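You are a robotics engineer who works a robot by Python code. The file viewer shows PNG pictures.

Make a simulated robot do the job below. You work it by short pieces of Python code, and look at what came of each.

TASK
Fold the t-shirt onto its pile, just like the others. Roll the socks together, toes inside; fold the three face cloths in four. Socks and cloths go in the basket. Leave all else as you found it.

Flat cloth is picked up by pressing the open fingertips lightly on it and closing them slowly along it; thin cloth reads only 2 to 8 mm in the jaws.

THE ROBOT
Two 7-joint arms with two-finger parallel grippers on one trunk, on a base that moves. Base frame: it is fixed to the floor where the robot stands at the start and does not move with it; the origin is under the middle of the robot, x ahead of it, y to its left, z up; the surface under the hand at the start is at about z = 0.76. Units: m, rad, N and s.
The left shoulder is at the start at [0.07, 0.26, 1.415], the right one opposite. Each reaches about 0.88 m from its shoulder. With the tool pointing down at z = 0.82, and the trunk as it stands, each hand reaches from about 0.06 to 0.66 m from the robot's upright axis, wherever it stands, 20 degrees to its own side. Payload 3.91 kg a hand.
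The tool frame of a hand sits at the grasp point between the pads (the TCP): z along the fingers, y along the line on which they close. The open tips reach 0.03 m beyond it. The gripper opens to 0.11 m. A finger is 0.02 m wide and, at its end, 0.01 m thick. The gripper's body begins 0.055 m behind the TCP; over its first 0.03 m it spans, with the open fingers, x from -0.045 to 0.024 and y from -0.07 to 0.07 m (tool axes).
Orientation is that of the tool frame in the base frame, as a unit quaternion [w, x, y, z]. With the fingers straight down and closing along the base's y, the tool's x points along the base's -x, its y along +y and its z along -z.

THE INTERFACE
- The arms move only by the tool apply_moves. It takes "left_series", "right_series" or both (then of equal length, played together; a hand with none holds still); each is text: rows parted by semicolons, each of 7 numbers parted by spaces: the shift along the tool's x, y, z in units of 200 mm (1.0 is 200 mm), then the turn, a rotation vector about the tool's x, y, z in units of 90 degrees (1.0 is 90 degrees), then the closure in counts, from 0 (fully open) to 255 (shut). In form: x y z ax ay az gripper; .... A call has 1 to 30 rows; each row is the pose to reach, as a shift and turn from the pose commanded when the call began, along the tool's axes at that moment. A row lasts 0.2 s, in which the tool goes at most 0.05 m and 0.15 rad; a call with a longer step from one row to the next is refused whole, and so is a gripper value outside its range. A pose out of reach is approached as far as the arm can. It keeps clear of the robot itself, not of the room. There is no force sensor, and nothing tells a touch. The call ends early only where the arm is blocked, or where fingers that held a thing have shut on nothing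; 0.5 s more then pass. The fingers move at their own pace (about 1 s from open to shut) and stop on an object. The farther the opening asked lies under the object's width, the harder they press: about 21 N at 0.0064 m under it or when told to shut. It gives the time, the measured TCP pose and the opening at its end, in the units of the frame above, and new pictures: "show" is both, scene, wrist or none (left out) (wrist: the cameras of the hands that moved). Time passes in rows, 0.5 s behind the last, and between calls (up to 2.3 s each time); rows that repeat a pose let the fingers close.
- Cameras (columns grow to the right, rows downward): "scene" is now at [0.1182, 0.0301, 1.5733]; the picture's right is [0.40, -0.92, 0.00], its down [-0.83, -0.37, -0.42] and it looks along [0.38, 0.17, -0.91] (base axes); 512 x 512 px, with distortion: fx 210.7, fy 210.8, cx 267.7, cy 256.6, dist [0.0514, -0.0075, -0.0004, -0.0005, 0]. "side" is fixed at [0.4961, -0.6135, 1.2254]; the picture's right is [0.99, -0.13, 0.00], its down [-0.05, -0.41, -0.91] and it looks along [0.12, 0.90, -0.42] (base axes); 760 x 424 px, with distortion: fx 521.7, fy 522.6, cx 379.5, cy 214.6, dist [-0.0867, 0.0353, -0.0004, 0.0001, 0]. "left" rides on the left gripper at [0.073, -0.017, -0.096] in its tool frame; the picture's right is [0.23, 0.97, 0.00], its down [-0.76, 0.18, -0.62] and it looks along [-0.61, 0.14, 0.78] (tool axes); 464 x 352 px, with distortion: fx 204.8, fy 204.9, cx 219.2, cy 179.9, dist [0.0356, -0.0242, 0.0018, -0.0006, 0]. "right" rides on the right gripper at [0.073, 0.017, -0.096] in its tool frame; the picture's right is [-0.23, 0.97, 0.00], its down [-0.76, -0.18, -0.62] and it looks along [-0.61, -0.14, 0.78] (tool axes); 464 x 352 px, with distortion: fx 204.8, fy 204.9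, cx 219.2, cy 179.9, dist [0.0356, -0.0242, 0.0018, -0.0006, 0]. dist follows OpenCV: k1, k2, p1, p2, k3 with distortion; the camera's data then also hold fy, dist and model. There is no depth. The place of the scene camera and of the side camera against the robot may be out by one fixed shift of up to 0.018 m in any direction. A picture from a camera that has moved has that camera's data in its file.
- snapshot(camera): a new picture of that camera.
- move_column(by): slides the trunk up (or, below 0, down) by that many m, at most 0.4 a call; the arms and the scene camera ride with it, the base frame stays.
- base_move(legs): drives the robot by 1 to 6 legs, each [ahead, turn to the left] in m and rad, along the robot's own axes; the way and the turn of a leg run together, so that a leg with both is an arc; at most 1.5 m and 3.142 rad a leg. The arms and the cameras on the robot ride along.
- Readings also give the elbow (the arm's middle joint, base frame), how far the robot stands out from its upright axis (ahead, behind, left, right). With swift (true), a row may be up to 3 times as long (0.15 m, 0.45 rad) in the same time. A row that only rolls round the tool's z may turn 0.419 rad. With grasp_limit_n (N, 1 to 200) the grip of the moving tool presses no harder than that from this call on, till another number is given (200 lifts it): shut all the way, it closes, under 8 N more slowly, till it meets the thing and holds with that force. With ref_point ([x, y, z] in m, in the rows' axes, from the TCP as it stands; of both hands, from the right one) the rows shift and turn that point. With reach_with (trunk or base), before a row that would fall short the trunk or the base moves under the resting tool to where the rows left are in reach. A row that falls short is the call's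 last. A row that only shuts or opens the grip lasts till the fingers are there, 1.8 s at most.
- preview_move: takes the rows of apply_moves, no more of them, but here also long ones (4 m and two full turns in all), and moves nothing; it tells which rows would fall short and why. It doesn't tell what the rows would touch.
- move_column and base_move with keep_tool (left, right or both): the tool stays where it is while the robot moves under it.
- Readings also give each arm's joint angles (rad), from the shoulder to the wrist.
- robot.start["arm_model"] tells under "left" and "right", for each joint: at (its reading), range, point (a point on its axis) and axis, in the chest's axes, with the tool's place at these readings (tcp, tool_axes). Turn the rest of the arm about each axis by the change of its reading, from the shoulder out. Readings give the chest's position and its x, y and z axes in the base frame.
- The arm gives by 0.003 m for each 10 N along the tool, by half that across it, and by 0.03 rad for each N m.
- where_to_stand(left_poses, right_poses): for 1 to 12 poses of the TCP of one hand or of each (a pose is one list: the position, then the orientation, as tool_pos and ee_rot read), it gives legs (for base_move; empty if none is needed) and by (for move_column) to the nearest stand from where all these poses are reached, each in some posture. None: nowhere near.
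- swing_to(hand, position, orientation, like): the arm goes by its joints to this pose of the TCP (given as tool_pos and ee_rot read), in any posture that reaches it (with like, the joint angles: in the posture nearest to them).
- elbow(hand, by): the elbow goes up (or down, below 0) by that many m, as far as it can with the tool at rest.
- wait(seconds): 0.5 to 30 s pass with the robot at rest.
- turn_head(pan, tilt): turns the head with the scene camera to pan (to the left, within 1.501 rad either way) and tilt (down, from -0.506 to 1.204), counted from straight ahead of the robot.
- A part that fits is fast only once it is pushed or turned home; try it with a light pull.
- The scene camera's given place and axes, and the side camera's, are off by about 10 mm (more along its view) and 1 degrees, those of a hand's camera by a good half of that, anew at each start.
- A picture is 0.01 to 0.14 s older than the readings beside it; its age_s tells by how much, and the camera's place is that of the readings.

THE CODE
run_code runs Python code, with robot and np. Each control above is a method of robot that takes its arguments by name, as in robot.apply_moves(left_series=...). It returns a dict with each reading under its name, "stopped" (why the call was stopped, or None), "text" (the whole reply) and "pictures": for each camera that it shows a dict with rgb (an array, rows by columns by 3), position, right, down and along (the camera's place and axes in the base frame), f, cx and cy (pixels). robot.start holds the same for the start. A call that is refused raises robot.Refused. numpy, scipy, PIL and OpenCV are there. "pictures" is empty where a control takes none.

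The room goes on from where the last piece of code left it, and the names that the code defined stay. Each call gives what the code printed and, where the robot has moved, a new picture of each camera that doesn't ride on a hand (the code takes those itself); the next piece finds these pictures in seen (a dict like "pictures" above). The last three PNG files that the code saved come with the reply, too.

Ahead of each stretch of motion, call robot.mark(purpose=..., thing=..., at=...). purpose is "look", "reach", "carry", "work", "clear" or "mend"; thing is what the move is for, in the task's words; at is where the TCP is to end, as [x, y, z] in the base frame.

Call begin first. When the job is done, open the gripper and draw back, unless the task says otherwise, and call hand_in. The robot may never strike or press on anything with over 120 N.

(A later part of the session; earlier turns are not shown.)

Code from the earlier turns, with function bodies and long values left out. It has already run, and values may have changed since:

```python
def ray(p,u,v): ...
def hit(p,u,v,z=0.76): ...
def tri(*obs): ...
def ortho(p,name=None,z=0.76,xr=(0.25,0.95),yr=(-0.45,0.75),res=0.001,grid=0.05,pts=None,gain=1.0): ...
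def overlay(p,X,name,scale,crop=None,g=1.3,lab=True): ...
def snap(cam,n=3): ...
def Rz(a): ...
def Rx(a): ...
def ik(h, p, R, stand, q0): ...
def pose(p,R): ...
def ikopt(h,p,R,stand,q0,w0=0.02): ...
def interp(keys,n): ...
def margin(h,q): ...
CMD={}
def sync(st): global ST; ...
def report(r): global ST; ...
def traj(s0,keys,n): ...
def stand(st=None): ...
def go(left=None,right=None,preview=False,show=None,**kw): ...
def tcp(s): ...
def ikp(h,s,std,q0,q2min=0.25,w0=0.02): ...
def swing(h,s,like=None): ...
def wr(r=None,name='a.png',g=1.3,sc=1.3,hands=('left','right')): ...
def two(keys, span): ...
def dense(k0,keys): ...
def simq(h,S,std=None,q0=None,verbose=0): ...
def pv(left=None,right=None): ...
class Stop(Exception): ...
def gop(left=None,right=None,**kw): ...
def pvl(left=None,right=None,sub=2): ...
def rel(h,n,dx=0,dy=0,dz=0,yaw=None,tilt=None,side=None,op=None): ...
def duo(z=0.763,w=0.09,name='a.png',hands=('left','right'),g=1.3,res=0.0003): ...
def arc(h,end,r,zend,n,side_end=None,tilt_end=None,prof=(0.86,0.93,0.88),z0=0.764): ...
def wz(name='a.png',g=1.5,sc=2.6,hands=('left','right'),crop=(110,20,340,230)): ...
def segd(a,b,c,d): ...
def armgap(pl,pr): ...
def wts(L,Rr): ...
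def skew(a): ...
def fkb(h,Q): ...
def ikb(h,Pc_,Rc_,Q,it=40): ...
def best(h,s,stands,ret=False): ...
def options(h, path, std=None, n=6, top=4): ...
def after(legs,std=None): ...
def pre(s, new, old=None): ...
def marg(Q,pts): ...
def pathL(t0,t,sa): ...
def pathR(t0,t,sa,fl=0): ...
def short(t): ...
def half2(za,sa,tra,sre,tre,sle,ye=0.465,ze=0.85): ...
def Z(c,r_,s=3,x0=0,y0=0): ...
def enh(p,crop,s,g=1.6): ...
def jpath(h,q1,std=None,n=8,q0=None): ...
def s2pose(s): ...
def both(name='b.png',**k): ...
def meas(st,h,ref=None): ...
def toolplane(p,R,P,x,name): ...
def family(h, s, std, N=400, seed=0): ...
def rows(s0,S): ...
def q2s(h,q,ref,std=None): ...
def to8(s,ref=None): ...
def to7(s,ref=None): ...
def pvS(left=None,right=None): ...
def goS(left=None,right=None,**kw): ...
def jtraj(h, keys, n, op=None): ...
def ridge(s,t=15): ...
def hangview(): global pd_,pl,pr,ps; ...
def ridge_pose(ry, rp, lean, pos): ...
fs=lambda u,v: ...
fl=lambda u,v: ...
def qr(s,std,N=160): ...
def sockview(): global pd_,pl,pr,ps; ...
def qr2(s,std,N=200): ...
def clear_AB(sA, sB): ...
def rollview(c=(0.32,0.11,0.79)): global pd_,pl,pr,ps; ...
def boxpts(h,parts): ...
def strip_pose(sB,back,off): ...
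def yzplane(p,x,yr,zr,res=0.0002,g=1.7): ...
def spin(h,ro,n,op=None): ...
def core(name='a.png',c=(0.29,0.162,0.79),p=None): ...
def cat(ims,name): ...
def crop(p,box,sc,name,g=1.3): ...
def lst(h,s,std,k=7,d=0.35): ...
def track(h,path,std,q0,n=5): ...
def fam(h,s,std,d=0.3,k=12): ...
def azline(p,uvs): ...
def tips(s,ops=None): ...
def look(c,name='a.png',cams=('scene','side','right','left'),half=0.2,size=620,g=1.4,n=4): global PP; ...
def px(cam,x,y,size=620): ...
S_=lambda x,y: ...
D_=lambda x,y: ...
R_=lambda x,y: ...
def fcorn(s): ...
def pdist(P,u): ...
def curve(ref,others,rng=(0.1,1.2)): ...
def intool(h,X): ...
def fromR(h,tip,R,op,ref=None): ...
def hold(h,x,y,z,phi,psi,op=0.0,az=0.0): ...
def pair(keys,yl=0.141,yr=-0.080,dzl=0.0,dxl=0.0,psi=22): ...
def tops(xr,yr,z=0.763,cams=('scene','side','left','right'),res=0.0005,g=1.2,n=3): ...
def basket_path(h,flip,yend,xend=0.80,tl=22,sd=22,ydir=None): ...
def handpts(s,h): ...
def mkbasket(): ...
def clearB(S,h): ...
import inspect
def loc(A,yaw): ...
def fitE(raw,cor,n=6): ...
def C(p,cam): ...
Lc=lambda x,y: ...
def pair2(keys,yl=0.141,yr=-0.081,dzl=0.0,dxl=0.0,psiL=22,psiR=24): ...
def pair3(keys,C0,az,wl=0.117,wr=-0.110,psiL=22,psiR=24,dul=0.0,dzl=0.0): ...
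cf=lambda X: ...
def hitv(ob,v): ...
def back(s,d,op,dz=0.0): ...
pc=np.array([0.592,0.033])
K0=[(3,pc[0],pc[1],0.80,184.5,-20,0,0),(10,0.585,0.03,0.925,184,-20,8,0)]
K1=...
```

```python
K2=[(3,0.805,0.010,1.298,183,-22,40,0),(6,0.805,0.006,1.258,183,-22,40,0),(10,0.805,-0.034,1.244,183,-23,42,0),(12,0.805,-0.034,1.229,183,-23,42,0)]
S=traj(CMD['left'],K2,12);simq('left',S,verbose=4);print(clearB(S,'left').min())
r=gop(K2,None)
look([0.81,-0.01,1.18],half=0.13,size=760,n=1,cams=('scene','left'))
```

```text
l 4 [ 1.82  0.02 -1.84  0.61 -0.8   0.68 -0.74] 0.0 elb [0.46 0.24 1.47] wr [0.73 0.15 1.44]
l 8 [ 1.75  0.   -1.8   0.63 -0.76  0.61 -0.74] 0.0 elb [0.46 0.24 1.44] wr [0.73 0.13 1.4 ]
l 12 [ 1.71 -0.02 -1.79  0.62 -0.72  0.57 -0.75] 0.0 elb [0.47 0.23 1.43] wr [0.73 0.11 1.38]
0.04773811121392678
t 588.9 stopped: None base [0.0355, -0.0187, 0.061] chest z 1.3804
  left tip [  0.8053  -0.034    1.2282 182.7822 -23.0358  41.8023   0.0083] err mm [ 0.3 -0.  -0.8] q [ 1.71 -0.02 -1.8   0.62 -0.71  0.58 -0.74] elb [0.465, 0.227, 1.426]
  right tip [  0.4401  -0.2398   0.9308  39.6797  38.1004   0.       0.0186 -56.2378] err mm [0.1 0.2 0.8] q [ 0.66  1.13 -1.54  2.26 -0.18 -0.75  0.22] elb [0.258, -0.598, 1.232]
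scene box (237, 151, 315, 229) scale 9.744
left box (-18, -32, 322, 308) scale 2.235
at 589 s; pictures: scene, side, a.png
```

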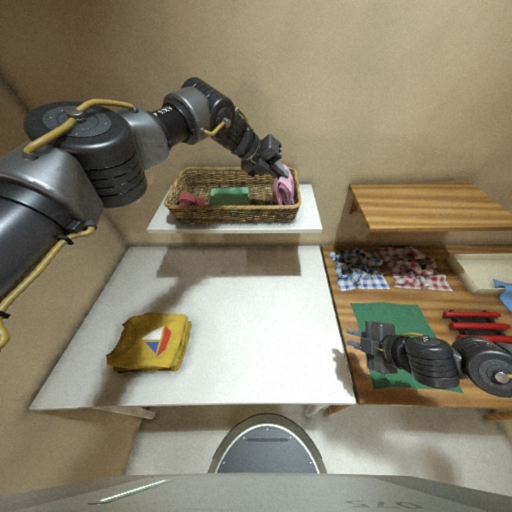

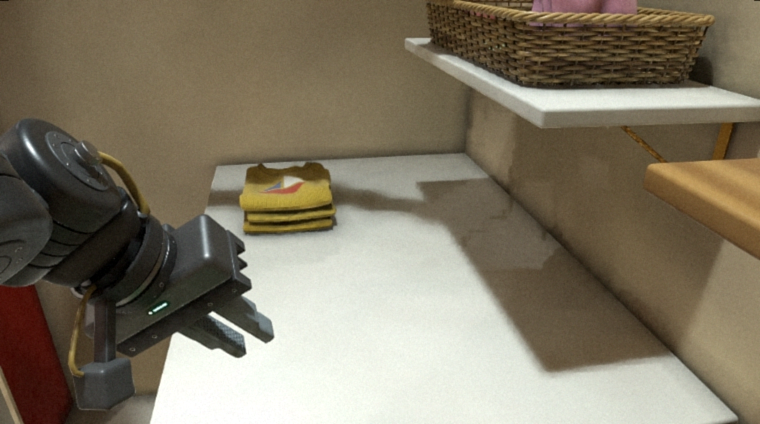

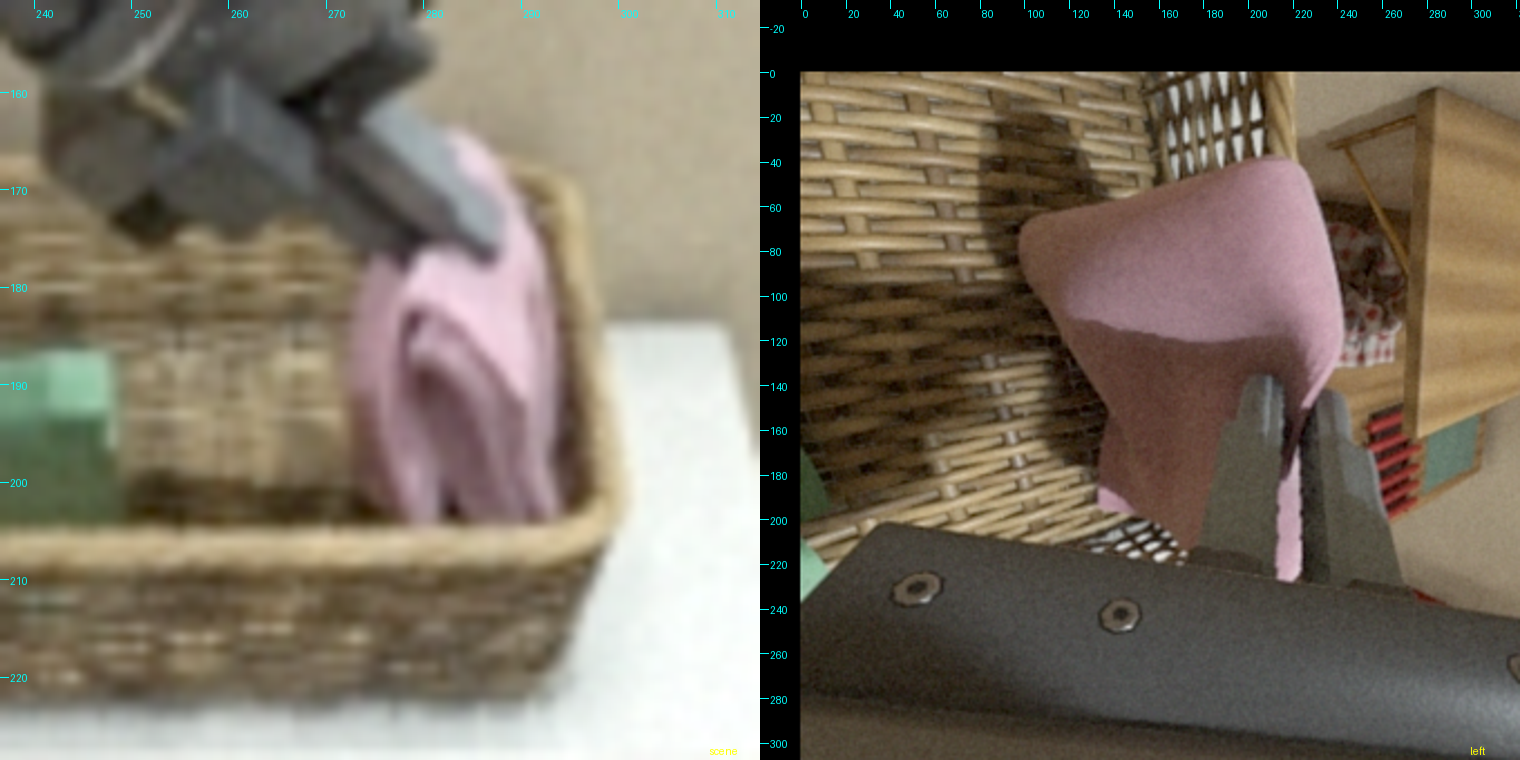

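```python
for z in(1.114,1.122): print(z,[hit(*Lc(x,y),z) for x,y in((1098,505),(1110,412),(1060,335),(1020,250),(1035,216))])
print(tri(S_(350,420),Lc(1020,250)))
```

```text
1.114 [array([ 0.7442, -0.0111,  1.114 ]), array([ 0.7883, -0.0235,  1.114 ]), array([ 0.8237, -0.0074,  1.114 ]), array([0.8555, 0.0017, 1.114 ]), array([ 0.8679, -0.006 ,  1.114 ])]
1.122 [array([ 0.7475, -0.0085,  1.122 ]), array([ 0.7899, -0.0203,  1.122 ]), array([ 0.824 , -0.0048,  1.122 ]), array([0.8546, 0.0039, 1.122 ]), array([ 0.8666, -0.0035,  1.122 ])]
(array([0.8532, 0.0071, 1.1389]), [array([-0.4,  0.1]), array([ 2. , -0.3])])
at 589 s; pictures: none, as the robot has not moved
```

```python
K3=[(4,0.805,0.022,1.208,183,-22,37,0),(8,0.803,0.080,1.171,183,-21,26,0),(11,0.802,0.108,1.148,183,-20,17,0)]
S=traj(CMD['left'],K3,11);print(clearB(S,'left').min())
r=gop(K3,None)
look([0.81,0.05,1.14],half=0.13,size=760,n=2,cams=('scene','left'))
```

```text
0.026975900221177518
t 591.6 stopped: None base [0.0355, -0.0187, 0.061] chest z 1.3804
  left tip [  0.8013   0.1065   1.1498 183.1466 -20.1605  16.9185   0.0083] err mm [-0.7 -1.5  1.8] q [ 1.73  0.05 -2.    0.71 -0.91  0.41 -0.77] elb [0.465, 0.257, 1.429]
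  right tip [  0.4395  -0.2401   0.931   39.7202  38.0726   0.       0.0186 -56.2783] err mm [-0.5 -0.1  1. ] q [ 0.66  1.13 -1.54  2.26 -0.18 -0.75  0.22] elb [0.258, -0.598, 1.232]
scene box (222, 163, 296, 237) scale 10.27
left box (122, -16, 438, 300) scale 2.405
at 592 s; pictures: scene, side, a.png
```

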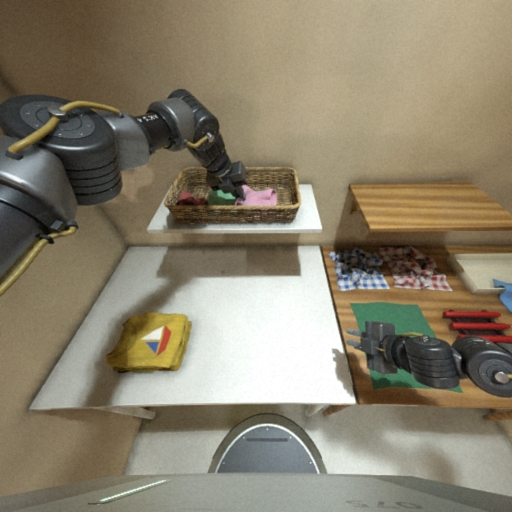

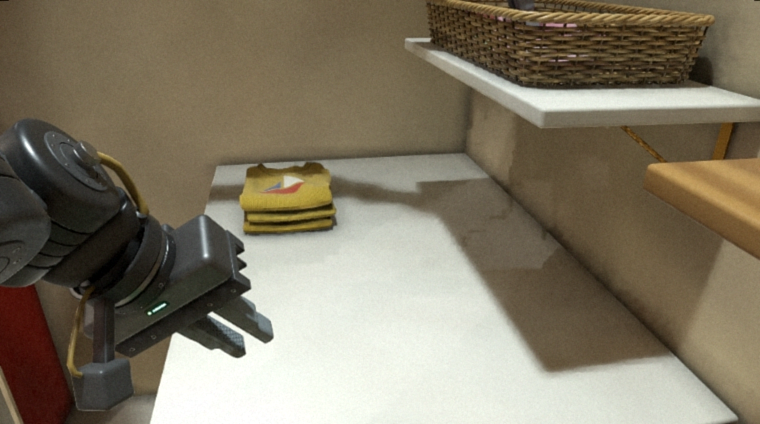

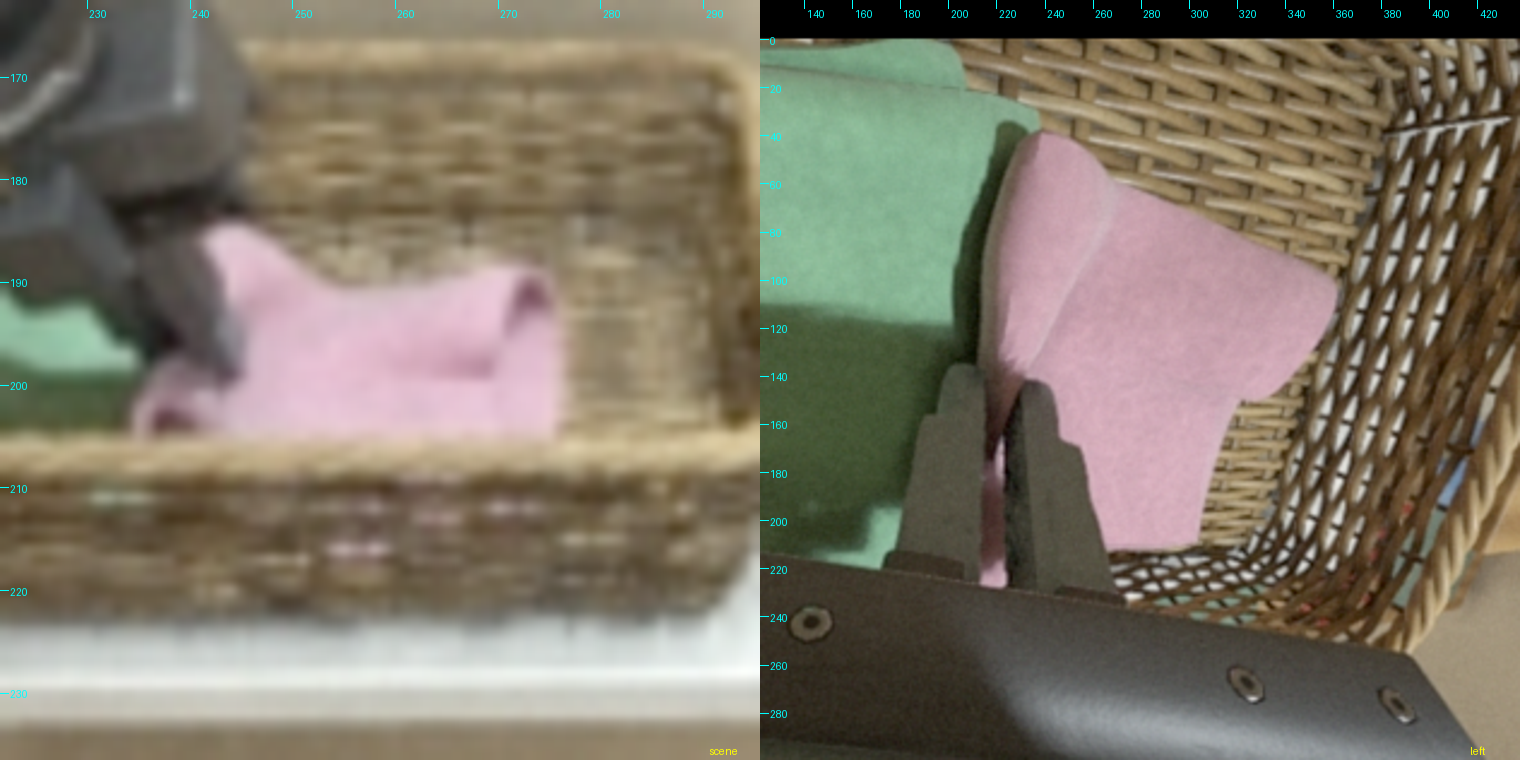

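```python
K4=[(3,0.802,0.110,1.153,183,-20,17,0.026),(6,0.795,0.121,1.19,183,-20,17,0.03),(10,0.775,0.125,1.262,183,-22,17,0.03)]
robot.mark(purpose='clear',thing='pink face cloth',at=tcp(K4[-1][1:]))
r=gop(K4,None)
look([0.81,0.09,1.14],half=0.17,size=760,n=3,cams=('scene','left'))
```

```text
t 594.1 stopped: None base [0.0355, -0.0187, 0.061] chest z 1.3803
  left tip [  0.7743   0.1255   1.262  183.2001 -22.0431  16.9167   0.0291] err mm [-0.7  0.5 -0. ] q [ 1.93  0.18 -1.9   0.95 -1.05  0.38 -0.71] elb [0.442, 0.303, 1.504]
  right tip [  0.4398  -0.2398   0.9309  39.7202  38.0726   0.       0.0186 -56.2783] err mm [-0.2  0.2  0.9] q [ 0.66  1.13 -1.54  2.26 -0.18 -0.75  0.22] elb [0.258, -0.598, 1.232]
scene box (199, 151, 295, 247) scale 7.917
left box (78, -33, 354, 243) scale 2.754
at 594 s; pictures: scene, side, a.png
```

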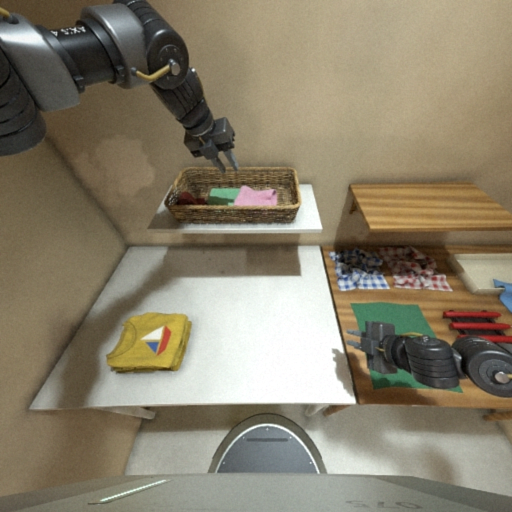

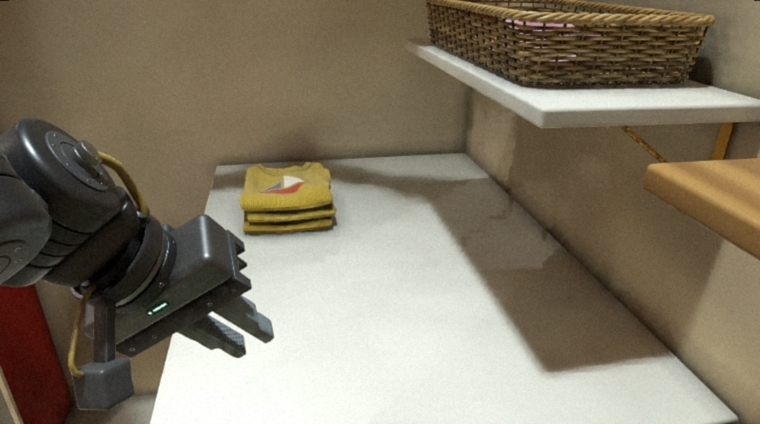

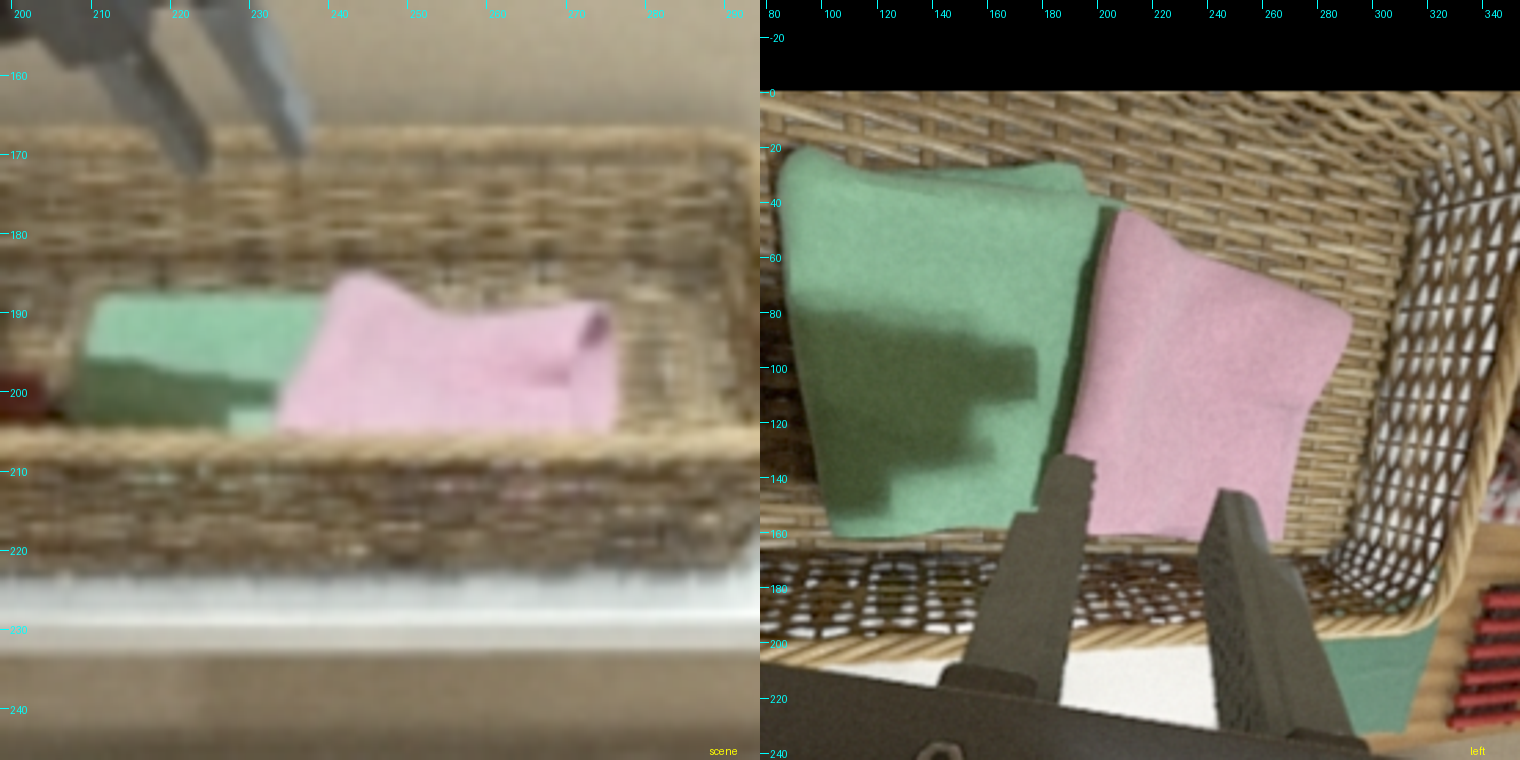

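```python
print('far left',tri(S_(352,276),Lc(1122,212)));print('far right loop top',tri(S_(592,302),Lc(1348,326)));print('step',tri(S_(570,385),Lc(1312,405)))
print('far edge mid',tri(S_(440,314),Lc(1190,250)))
print('near right',hit(*Lc(1282,540),1.122),'near left',hit(*Lc(1090,534),1.14))
cat([ortho(PP['left'],None,z=z,xr=(0.70,0.92),yr=(-0.07,0.31),res=0.0005,grid=0.02,gain=1.2) for z in(1.125,1.14)],'a.png')
overlay(snap('left',4),None,'b.png',6,crop=(180,30,310,175));
```

```text
far left (array([0.8655, 0.1125, 1.1604]), [array([-0.3,  0.2]), array([ 1.3, -0.3])])
far right loop top (array([0.8481, 0.0035, 1.1615]), [array([-0.2,  0.1]), array([ 0.6, -0.2])])
step (array([0.8118, 0.008 , 1.1474]), [array([ 0.8, -0.8]), array([-2.9,  0.8])])
far edge mid (array([0.8659, 0.0749, 1.1417]), [array([-0.6,  0.4]), array([ 2.1, -0.6])])
near right [ 0.7407 -0.0149  1.122 ] near left [0.7392 0.1046 1.14  ]
at 594 s; pictures: a.png, b.png
```

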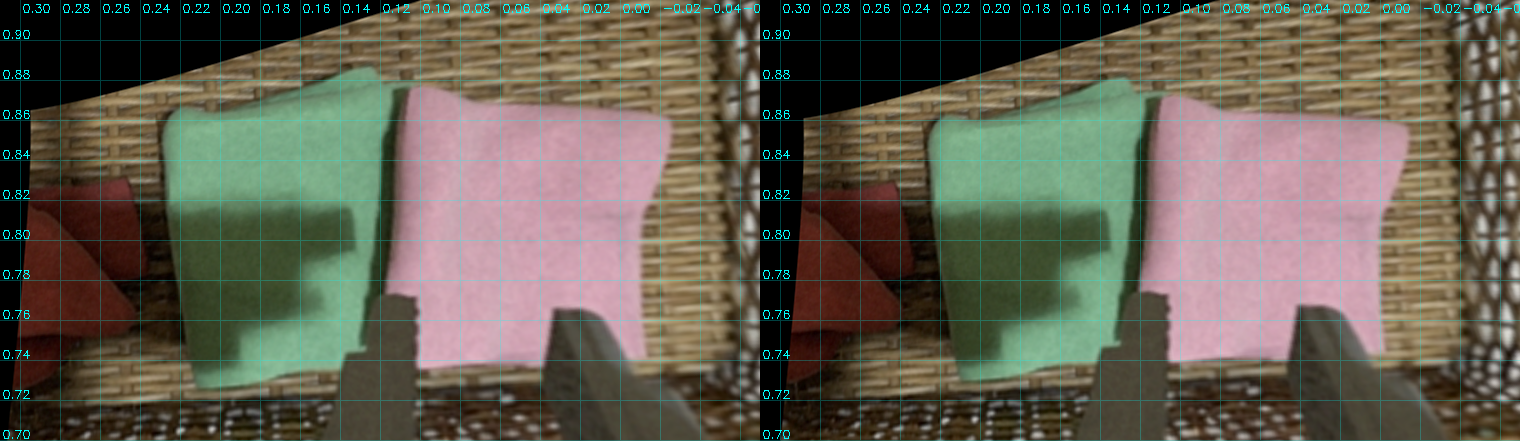

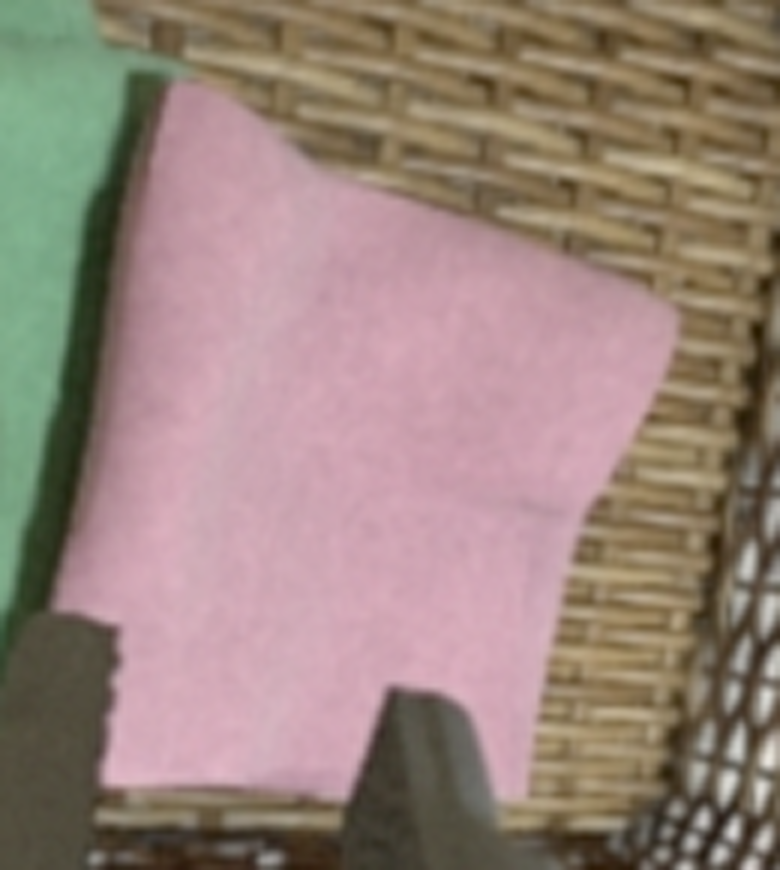

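```python
K5=[(6,0.835,0.035,1.195,183,-30,12,0.012),(9,0.848,0.020,1.150,183,-30,10,0.012),(11,0.850,0.019,1.132,183,-30,10,0.012),(12,0.850,0.019,1.132,183,-30,10,0.012),(15,0.835,0.03,1.19,183,-30,12,0.012),(19,0.78,0.06,1.26,183,-30,15,0.012)]
print(pv(K5,None));S=traj(CMD['left'],K5,19);simq('left',S,verbose=3);print(np.round(clearB(S,'left'),3));print(tips(S[11]))
```

```text
left hand would fall short: row 10.. (row 10: joint 3 at its end (1 is at the shoulder); short by 0.008 m and 0.0 rad; another posture of the arm reaches the last pose)
l 3 [ 1.87  0.04 -1.95  0.81 -0.98  0.31 -0.7 ] 0.0 elb [0.45 0.25 1.48] wr [0.71 0.13 1.43]
l 6 [ 1.76 -0.2  -2.09  0.47 -0.9   0.37 -0.72] 0.0 elb [0.46 0.16 1.43] wr [0.73 0.08 1.38]
l 9 [ 1.65 -0.34 -2.55  0.28 -0.63  0.64 -0.41] 0.001 elb [0.45 0.12 1.38] wr [0.74 0.05 1.34]
l 12 [ 1.59 -0.36 -2.55  0.19 -0.64  0.65 -0.45] 0.004 elb [0.45 0.13 1.38] wr [0.74 0.05 1.32]
l 15 [ 1.76 -0.21 -2.14  0.48 -0.86  0.39 -0.67] 0.0 elb [0.46 0.16 1.43] wr [0.73 0.07 1.38]
l 18 [ 1.9   0.07 -1.89  0.99 -0.97  0.17 -0.6 ] 0.0 elb [0.45 0.26 1.49] wr [0.68 0.1  1.44]
l 19 [ 1.92  0.11 -1.87  1.06 -0.99  0.15 -0.58] 0.0 elb [0.45 0.28 1.5 ] wr [0.67 0.11 1.44]
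[0.084 0.087 0.084 0.075 0.068 0.063 0.059 0.048 0.034 0.022 0.016 0.016 0.027 0.051 0.06  0.066 0.077 0.084 0.083]
[[0.8416 0.0245 1.1261]
 [0.8589 0.0254 1.1361]
 [0.8411 0.0126 1.1279]
 [0.8584 0.0135 1.1379]]
at 594 s; pictures: scene, side
```

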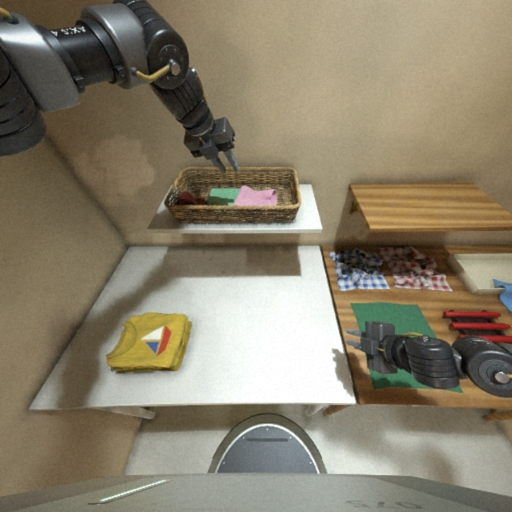

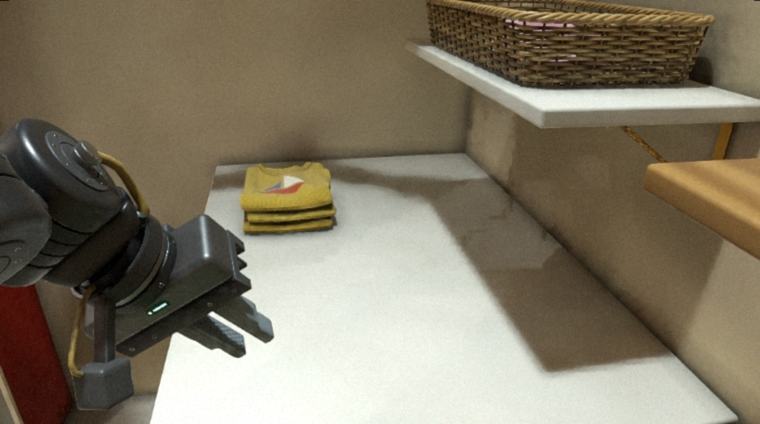

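```python
K5=[(6,0.835,0.035,1.197,183,-33,26,0.004),(9,0.850,0.017,1.153,183,-33,27,0.004),(11,0.852,0.015,1.136,183,-33,27,0.004),(12,0.852,0.015,1.136,183,-33,27,0.004),(15,0.835,0.03,1.195,183,-33,26,0.004),(19,0.78,0.07,1.262,183,-30,22,0.004)]
print(pv(K5,None));S=traj(CMD['left'],K5,19);simq('left',S,verbose=3);print(np.round(clearB(S,'left'),3));print(tips(S[11]))
```

```text
every row is in reach
l 3 [ 1.84  0.15 -1.87  0.93 -0.89  0.27 -0.72] 0.0 elb [0.45 0.29 1.47] wr [0.7  0.16 1.42]
l 6 [ 1.73  0.05 -1.88  0.78 -0.72  0.25 -0.77] 0.0 elb [0.46 0.26 1.43] wr [0.72 0.13 1.36]
l 9 [ 1.63 -0.06 -1.94  0.55 -0.65  0.34 -0.82] 0.0 elb [0.47 0.21 1.39] wr [0.74 0.11 1.32]
l 12 [ 1.6  -0.09 -1.96  0.49 -0.62  0.36 -0.83] 0.0 elb [0.47 0.2  1.38] wr [0.74 0.11 1.3 ]
l 15 [ 1.72  0.04 -1.87  0.77 -0.73  0.25 -0.78] 0.0 elb [0.47 0.25 1.43] wr [0.72 0.12 1.36]
l 18 [ 1.86  0.19 -1.81  1.07 -0.9   0.17 -0.67] 0.0 elb [0.45 0.31 1.48] wr [0.68 0.14 1.43]
l 19 [ 1.88  0.21 -1.8   1.11 -0.93  0.17 -0.65] 0.0 elb [0.45 0.31 1.49] wr [0.67 0.15 1.44]
[0.084 0.087 0.075 0.065 0.061 0.06  0.057 0.047 0.034 0.023 0.017 0.017 0.028 0.052 0.059 0.061 0.068 0.082 0.085]
[[0.844  0.0164 1.1298]
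 [0.8608 0.0172 1.1407]
 [0.8432 0.0128 1.1313]
 [0.86   0.0136 1.1422]]
at 594 s; pictures: scene, side
```

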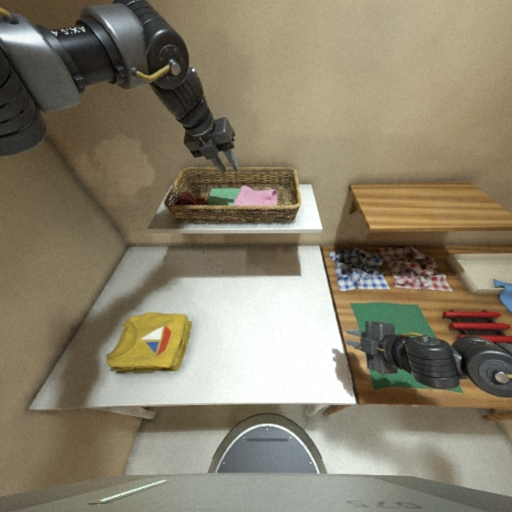

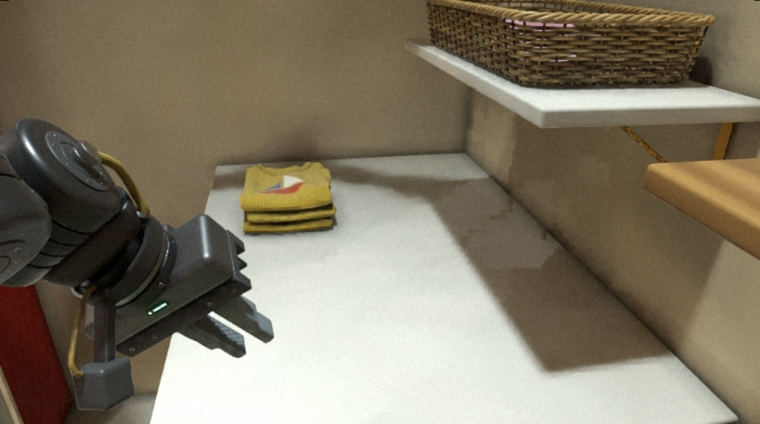

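```python
K5=[(6,0.838,0.033,1.197,183,-33,26,0.004),(9,0.853,0.016,1.154,183,-34,27,0.004),(11,0.854,0.015,1.1372,183,-34,27,0.004),(13,0.854,0.015,1.1372,183,-34,27,0.004),(16,0.838,0.03,1.195,183,-33,26,0.004),(20,0.78,0.08,1.262,183,-28,20,0.012)]
robot.mark(purpose='work',thing='pink face cloth',at=tcp(K5[2][1:]))
r=gop(K5,None)
look([0.81,0.06,1.14],half=0.13,size=760,n=3,cams=('scene','left'))
```

```text
t 598.6 stopped: None base [0.0355, -0.0187, 0.061] chest z 1.3794
  left tip [  0.78     0.0797   1.2613 182.7482 -28.2138  19.8097   0.0126] err mm [ 0.  -0.3 -0.7] q [ 1.91  0.18 -1.86  1.08 -0.94  0.23 -0.63] elb [0.444, 0.305, 1.497]
  right tip [  0.4401  -0.2399   0.9308  39.6797  38.1004   0.       0.0186 -56.2378] err mm [0.1 0.1 0.8] q [ 0.67  1.13 -1.54  2.27 -0.18 -0.75  0.22] elb [0.258, -0.598, 1.232]
scene box (219, 162, 293, 236) scale 10.27
left box (90, 11, 302, 223) scale 3.585
at 599 s; pictures: scene, side, a.png
```

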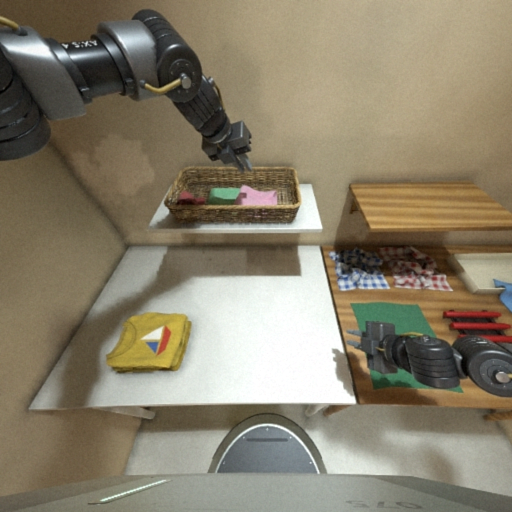

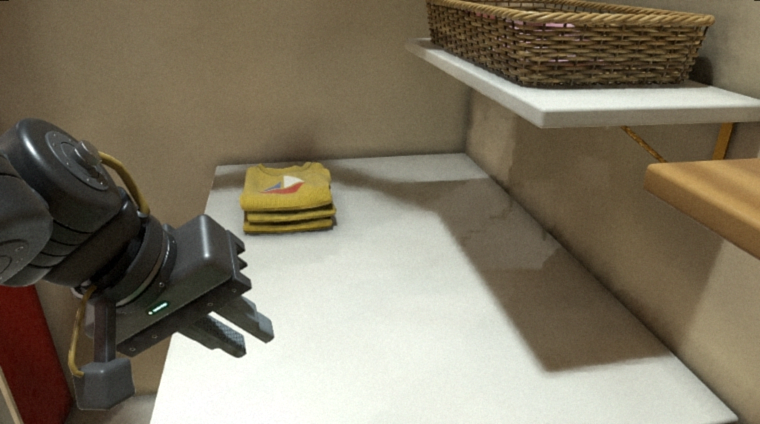

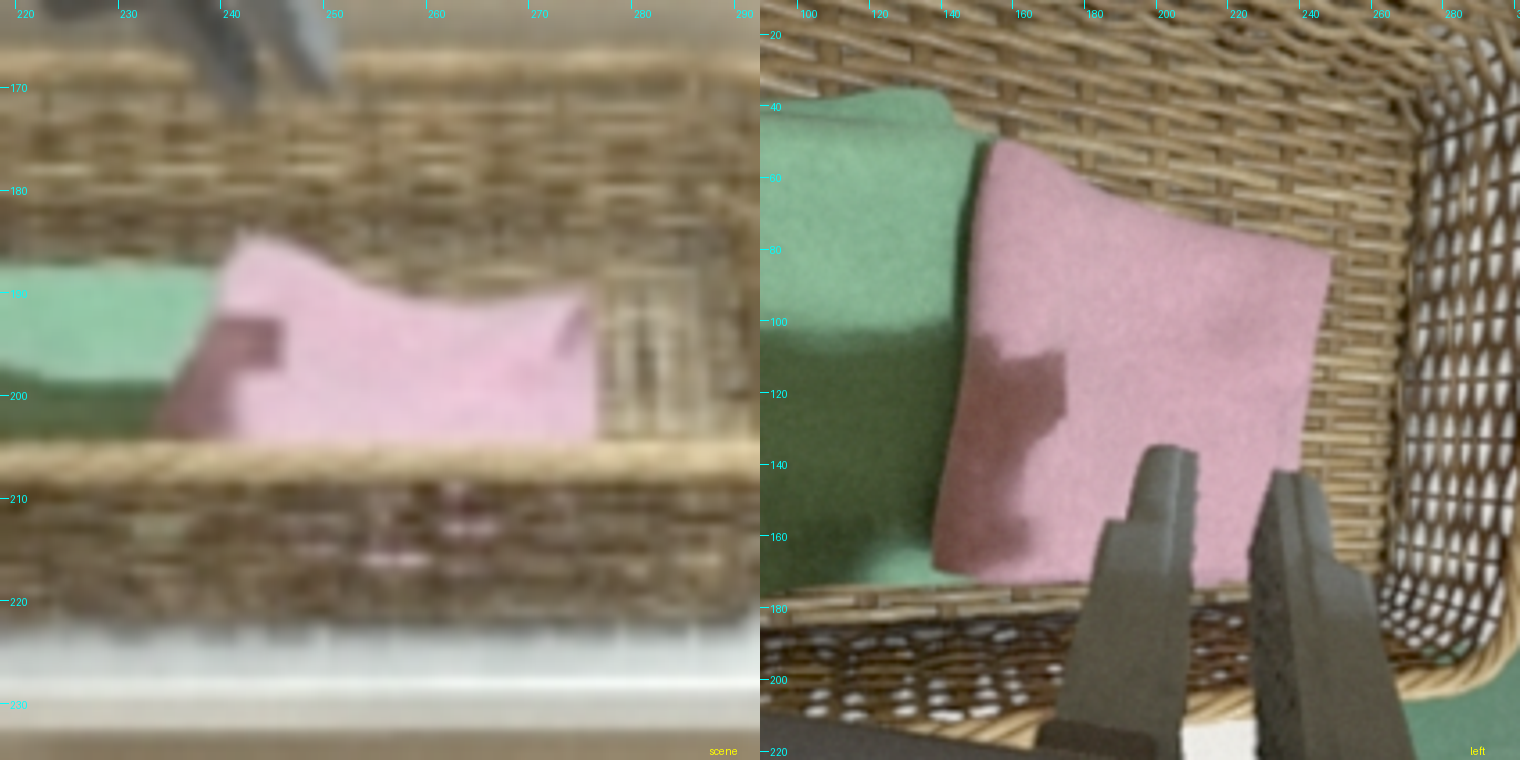

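```python
robot.mark(purpose='look',thing='blue face cloth',at=tcp(CMD['right']))
r=robot.turn_head(pan=-1.15,tilt=0.7);sync(r);print(r['text'])
p=snap('scene',6);PS0=p
overlay(p,None,'a.png',2.4,g=1.2);
```

```text
t: 600.4
left_tool_pos: [0.7661, 0.089, 1.286]
left_ee_rot: [0.161, 0.956, -0.018, 0.243]
left_opening: 0.0126
left_joint angles: [1.911, 0.183, -1.859, 1.075, -0.942, 0.23, -0.632]
left_elbow: [0.444, 0.305, 1.497]
right_tool_pos: [0.4258, -0.2516, 0.9544]
right_ee_rot: [-0.323, 0.702, -0.633, 0.047]
right_opening: 0.0186
right_joint angles: [0.667, 1.133, -1.538, 2.267, -0.178, -0.752, 0.225]
right_elbow: [0.258, -0.598, 1.232]
trunk travel left (down, up): [-0.89, 0.05]
robot x, y, heading: [0.0355, -0.0187, 0.061]
stands out: [0.78, 0.28, 0.38, 0.66]
chest position: [0.0348, -0.0212, 1.3794]
chest axes: [[0.9981, 0.0614, -0.0002], [-0.0614, 0.9981, 0.0001], [0.0002, -0.0001, 1.0]]
head pan, tilt: [-1.148, 0.7]
at 600 s; pictures: scene, side, a.png
```

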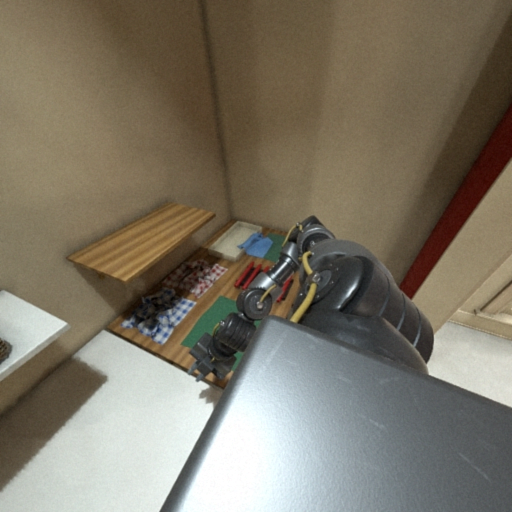

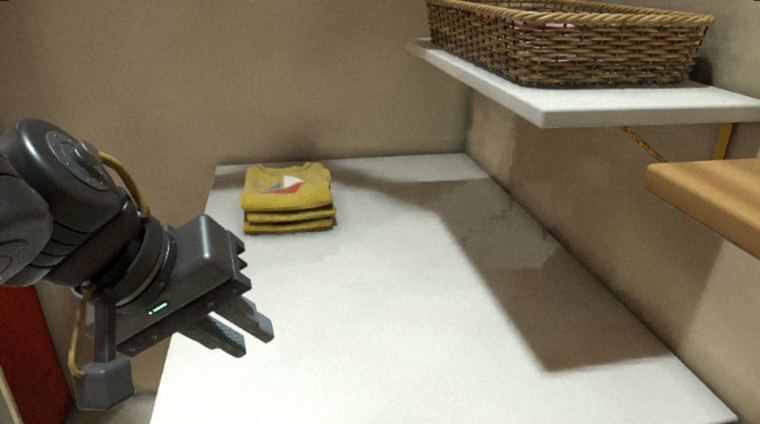

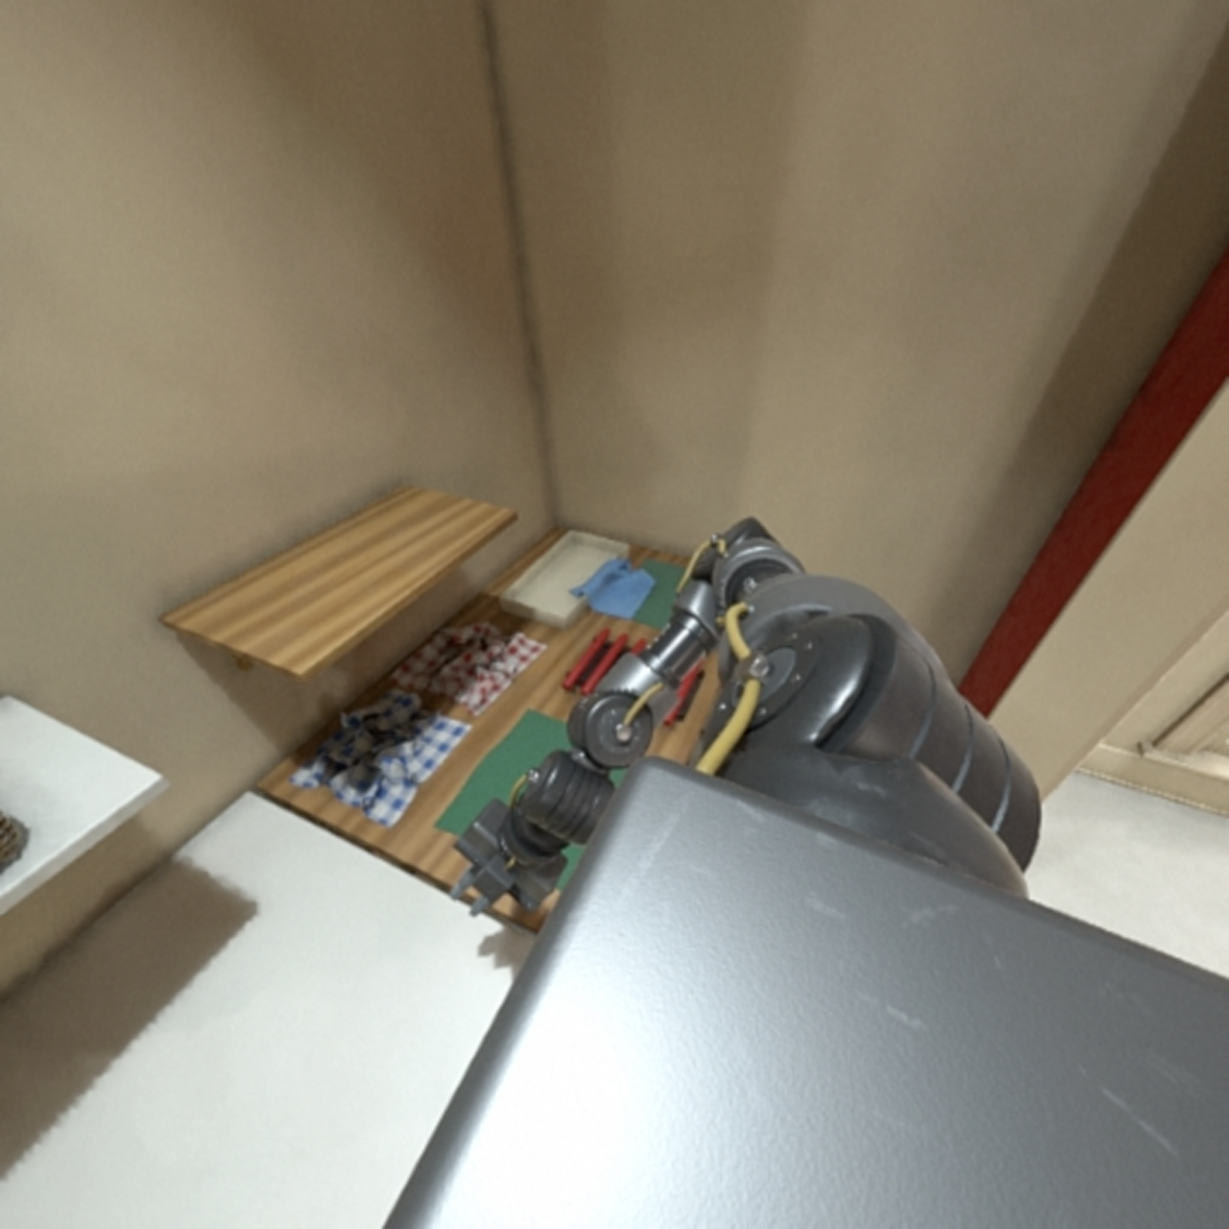

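```python
f=lambda x,y:(PS0,x/2.4-0.5,y/2.4-0.5)
o=np.array(PS0['position']);print(o)
for n,pts in(('stub root',((1229,255),(965,690))),('stub corner',((1229,380),(990,715))),('stub back',((1229,612),(1045,795)))):
    for q in pts:
        d=ray(*f(*q));az=np.degrees(np.arctan2(d[1],d[0]));ur=np.array([np.cos(0.059),np.sin(0.059)]);t=(-0.245-o[:2]@ur)/(d[:2]@ur);print(n,round(az,1),(o+t*d)[:2],'at y=-1.02:',(o+d*(-1.02-o[1])/d[1])[:2])
print('floor line',hit(*f(1080,775),0),hit(*f(1229,815),0))
print('table corner',hit(*f(560,527),0.76),hit(*f(690,556),0.76))
cat([ortho(PS0,None,z=0.765,xr=(0.36,1.04),yr=(-1.34,-0.6),res=0.001,grid=0.05,gain=1.2),overlay(PS0,None,None,9,(210,205,300,280),1.2)],'a.png')
```

```text
[ 0.1331 -0.12    1.5783]
stub root -104.9 [-0.171  -1.2595] at y=-1.02: [-0.1071 -1.02  ]
stub root -105.5 [-0.173  -1.2263] at y=-1.02: [-0.1159 -1.02  ]
stub corner -108.9 [-0.1837 -1.0451] at y=-1.02: [-0.1751 -1.02  ]
stub corner -108.9 [-0.1837 -1.0458] at y=-1.02: [-0.1748 -1.02  ]
stub back -117.8 [-0.2009 -0.7543] at y=-1.02: [-0.3407 -1.02  ]
stub back -117.5 [-0.2004 -0.7617] at y=-1.02: [-0.3346 -1.02  ]
floor line [-0.7189 -1.6953 -0.    ] [-1.0988 -1.7401  0.    ]
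table corner [ 1.0124 -1.2376  0.76  ] [ 0.5832 -1.2722  0.76  ]
at 600 s; pictures: a.png
```

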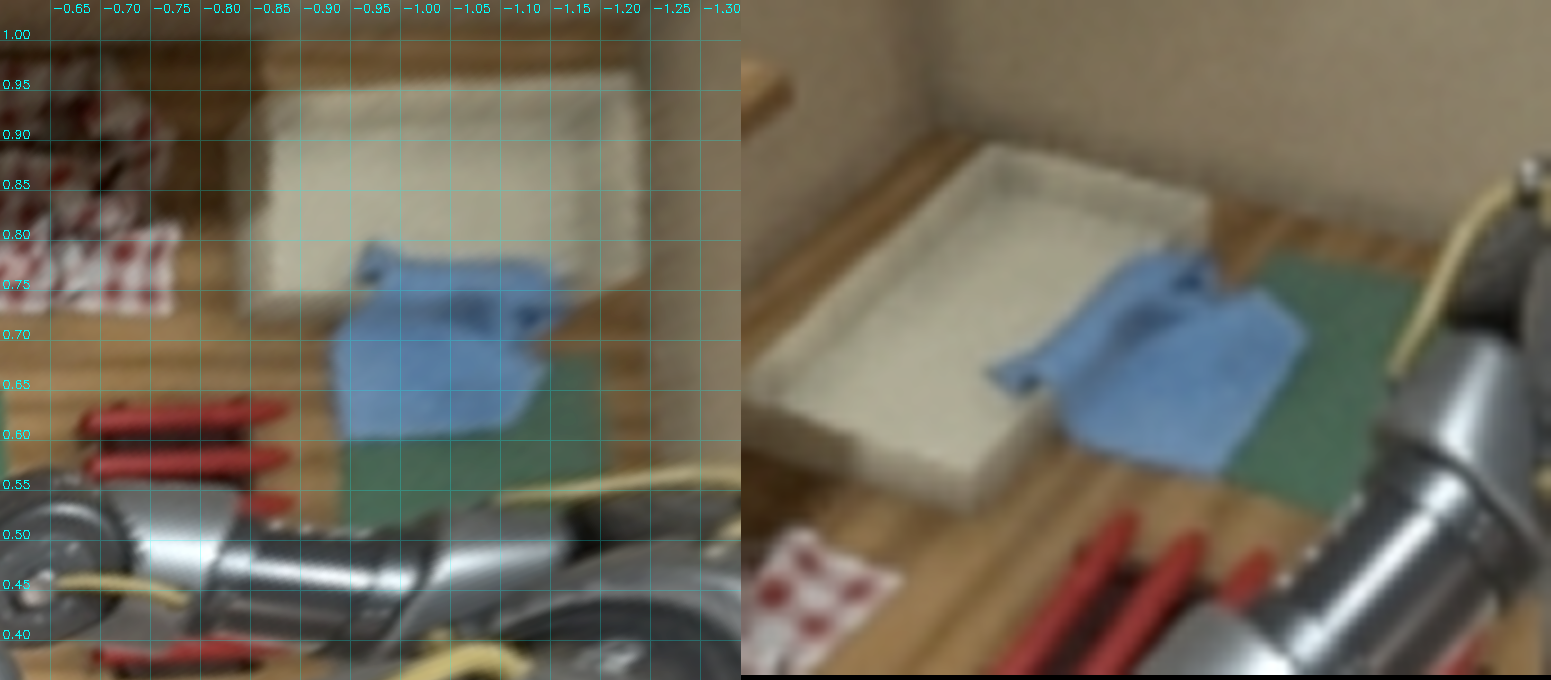

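```python
allp=[]
for k,v in list(globals().items()):
    vs=[(k,v)] if isinstance(v,dict) and 'rgb' in v else ([(k+'.'+str(a),b) for a,b in v.items() if isinstance(b,dict) and 'rgb' in b] if isinstance(v,dict) else [])
    for n,p in vs:
        a=np.array(p['along']);az=np.degrees(np.arctan2(a[1],a[0]));el=np.degrees(np.arcsin(a[2]))
        if p['rgb'].shape[0]!=424: allp.append((n,p));print(n,p['rgb'].shape[:2],np.round(p['position'],2),round(az),round(el))
import os;print(os.listdir('.'))
```

```text
seen.scene (512, 512) [ 0.14 -0.12  1.58] -62 -40
IM.sc0 (512, 512) [0.12 0.03 1.57] 24 -65
IM.sc1 (512, 512) [ 0.13 -0.06  1.6 ] -34 -49
IM.left (352, 464) [0.38 0.35 0.98] 13 -52
IM.right (352, 464) [ 0.47 -0.08  1.1 ] -13 -51
Pc.scene (512, 512) [0.12 0.03 1.57] 24 -66
Pc.left (352, 464) [0.39 0.35 0.98] 13 -52
Pc.right (352, 464) [ 0.48 -0.09  1.1 ] -14 -52
S1c (512, 512) [ 0.13 -0.06  1.6 ] -35 -49
p (512, 512) [ 0.13 -0.12  1.58] -62 -40
S3 (512, 512) [0.16 0.04 1.59] 13 -52
pl (352, 464) [ 0.52 -0.02  0.89] -73 55
pr (352, 464) [ 0.46 -0.19  0.93] 66 -24
sc (512, 512) [0.18 0.12 1.5 ] 24 -55
ps (512, 512) [ 0.19 -0.02  1.56] 4 -49
pS (512, 512) [-0.03 -0.09  1.48] 12 -49
pH (512, 512) [-0.15 -0.04  1.45] 103 -63
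pR1 (352, 464) [ 0.39 -0.08  1.35] 23 -21
pS1 (512, 512) [-0.02 -0.11  1.62] 0 -37
pL1 (352, 464) [0.14 0.17 1.07] 22 4
pR2 (352, 464) [0.62 0.15 1.35] 34 -21
pS2 (512, 512) [0.23 0.04 1.62] 11 -37
pL2 (352, 464) [0.33 0.35 1.07] 33 4
pR3 (352, 464) [0.69 0.15 1.31] 14 -41
pS3 (512, 512) [0.23 0.04 1.62] 11 -37
pR4 (352, 464) [0.7  0.24 1.25] 15 -42
pR5 (352, 464) [0.61 0.12 1.33] 33 -21
pS5 (512, 512) [0.23 0.04 1.62] 11 -37
pL6 (352, 464) [0.42 0.18 0.94] 5 -7
pS6 (512, 512) [ 0.18 -0.01  1.56] 4 -49
pL7 (352, 464) [0.58 0.2  0.86] -3 -19
pL8 (352, 464) [0.59 0.2  0.83] -3 -19
PP.scene (512, 512) [ 0.19 -0.02  1.56] 4 -49
PP.left (352, 464) [0.79 0.14 1.39] -115 -63
cR1 (352, 464) [ 0.4  -0.08  1.35] 22 -22
cR2 (352, 464) [0.63 0.15 1.35] 34 -21
cL2 (352, 464) [0.33 0.35 1.07] 33 4
raw (352, 464) [ 0.56 -0.14  0.94] 97 18
PS0 (512, 512) [ 0.13 -0.12  1.58] -62 -40
['now.json', '.link', '.new', 'a.png', '.mark', 'c.png', '.shown', 'printed.txt', 'pics', 'b.png']
at 600 s; pictures: none, as the robot has not moved
```

```python
L=[(5,0.645,0.11,1.262,186,-28,18,0.02),(11,0.53,0.15,1.13,192,-30,14,0.03)]
Rr=[(11,0.41,-0.12,0.97,64,58,0,0.034,-12)]
print(pv(L,Rr));SL=traj(CMD['left'],L,11);SR=traj(CMD['right'],Rr,11);QL=simq('left',SL,verbose=11);QR=simq('right',SR,verbose=11);print(clearB(SL,'left').min(),min(clear_AB(a,b) for a,b in zip(SR,SL)))
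legs=[[-0.05,-0.75],[-0.03,-0.81],[0.585,0.0]]
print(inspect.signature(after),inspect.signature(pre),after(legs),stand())
def moved(X,a,b):
    return (np.array(X)-[a[0],a[1],0])@Rz(b[2]-a[2]).T+[b[0],b[1],0]
ns=after(legs)
p,R=s2pose(SR[-1]);q,e,pts=ik('right',p,R,stand(),QR[-1]);Xr=np.vstack([pts,handpts(SR[-1],'right')]);Y=moved(Xr,stand(),ns);print('right arm at stand',np.round(Y[:8],2),'min y',Y[:,1].min())
```

```text
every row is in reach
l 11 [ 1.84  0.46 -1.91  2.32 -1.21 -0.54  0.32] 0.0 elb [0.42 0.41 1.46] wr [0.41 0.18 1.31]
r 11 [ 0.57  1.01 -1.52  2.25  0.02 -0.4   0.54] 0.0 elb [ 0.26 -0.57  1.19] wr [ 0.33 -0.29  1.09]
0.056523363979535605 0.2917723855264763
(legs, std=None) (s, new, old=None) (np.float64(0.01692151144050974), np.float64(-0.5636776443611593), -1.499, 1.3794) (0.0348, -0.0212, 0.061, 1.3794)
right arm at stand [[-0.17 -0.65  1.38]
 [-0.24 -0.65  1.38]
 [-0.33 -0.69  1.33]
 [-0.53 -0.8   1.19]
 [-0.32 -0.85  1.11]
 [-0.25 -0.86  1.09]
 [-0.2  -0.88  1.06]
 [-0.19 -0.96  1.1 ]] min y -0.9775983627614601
at 600 s; pictures: scene, side
```

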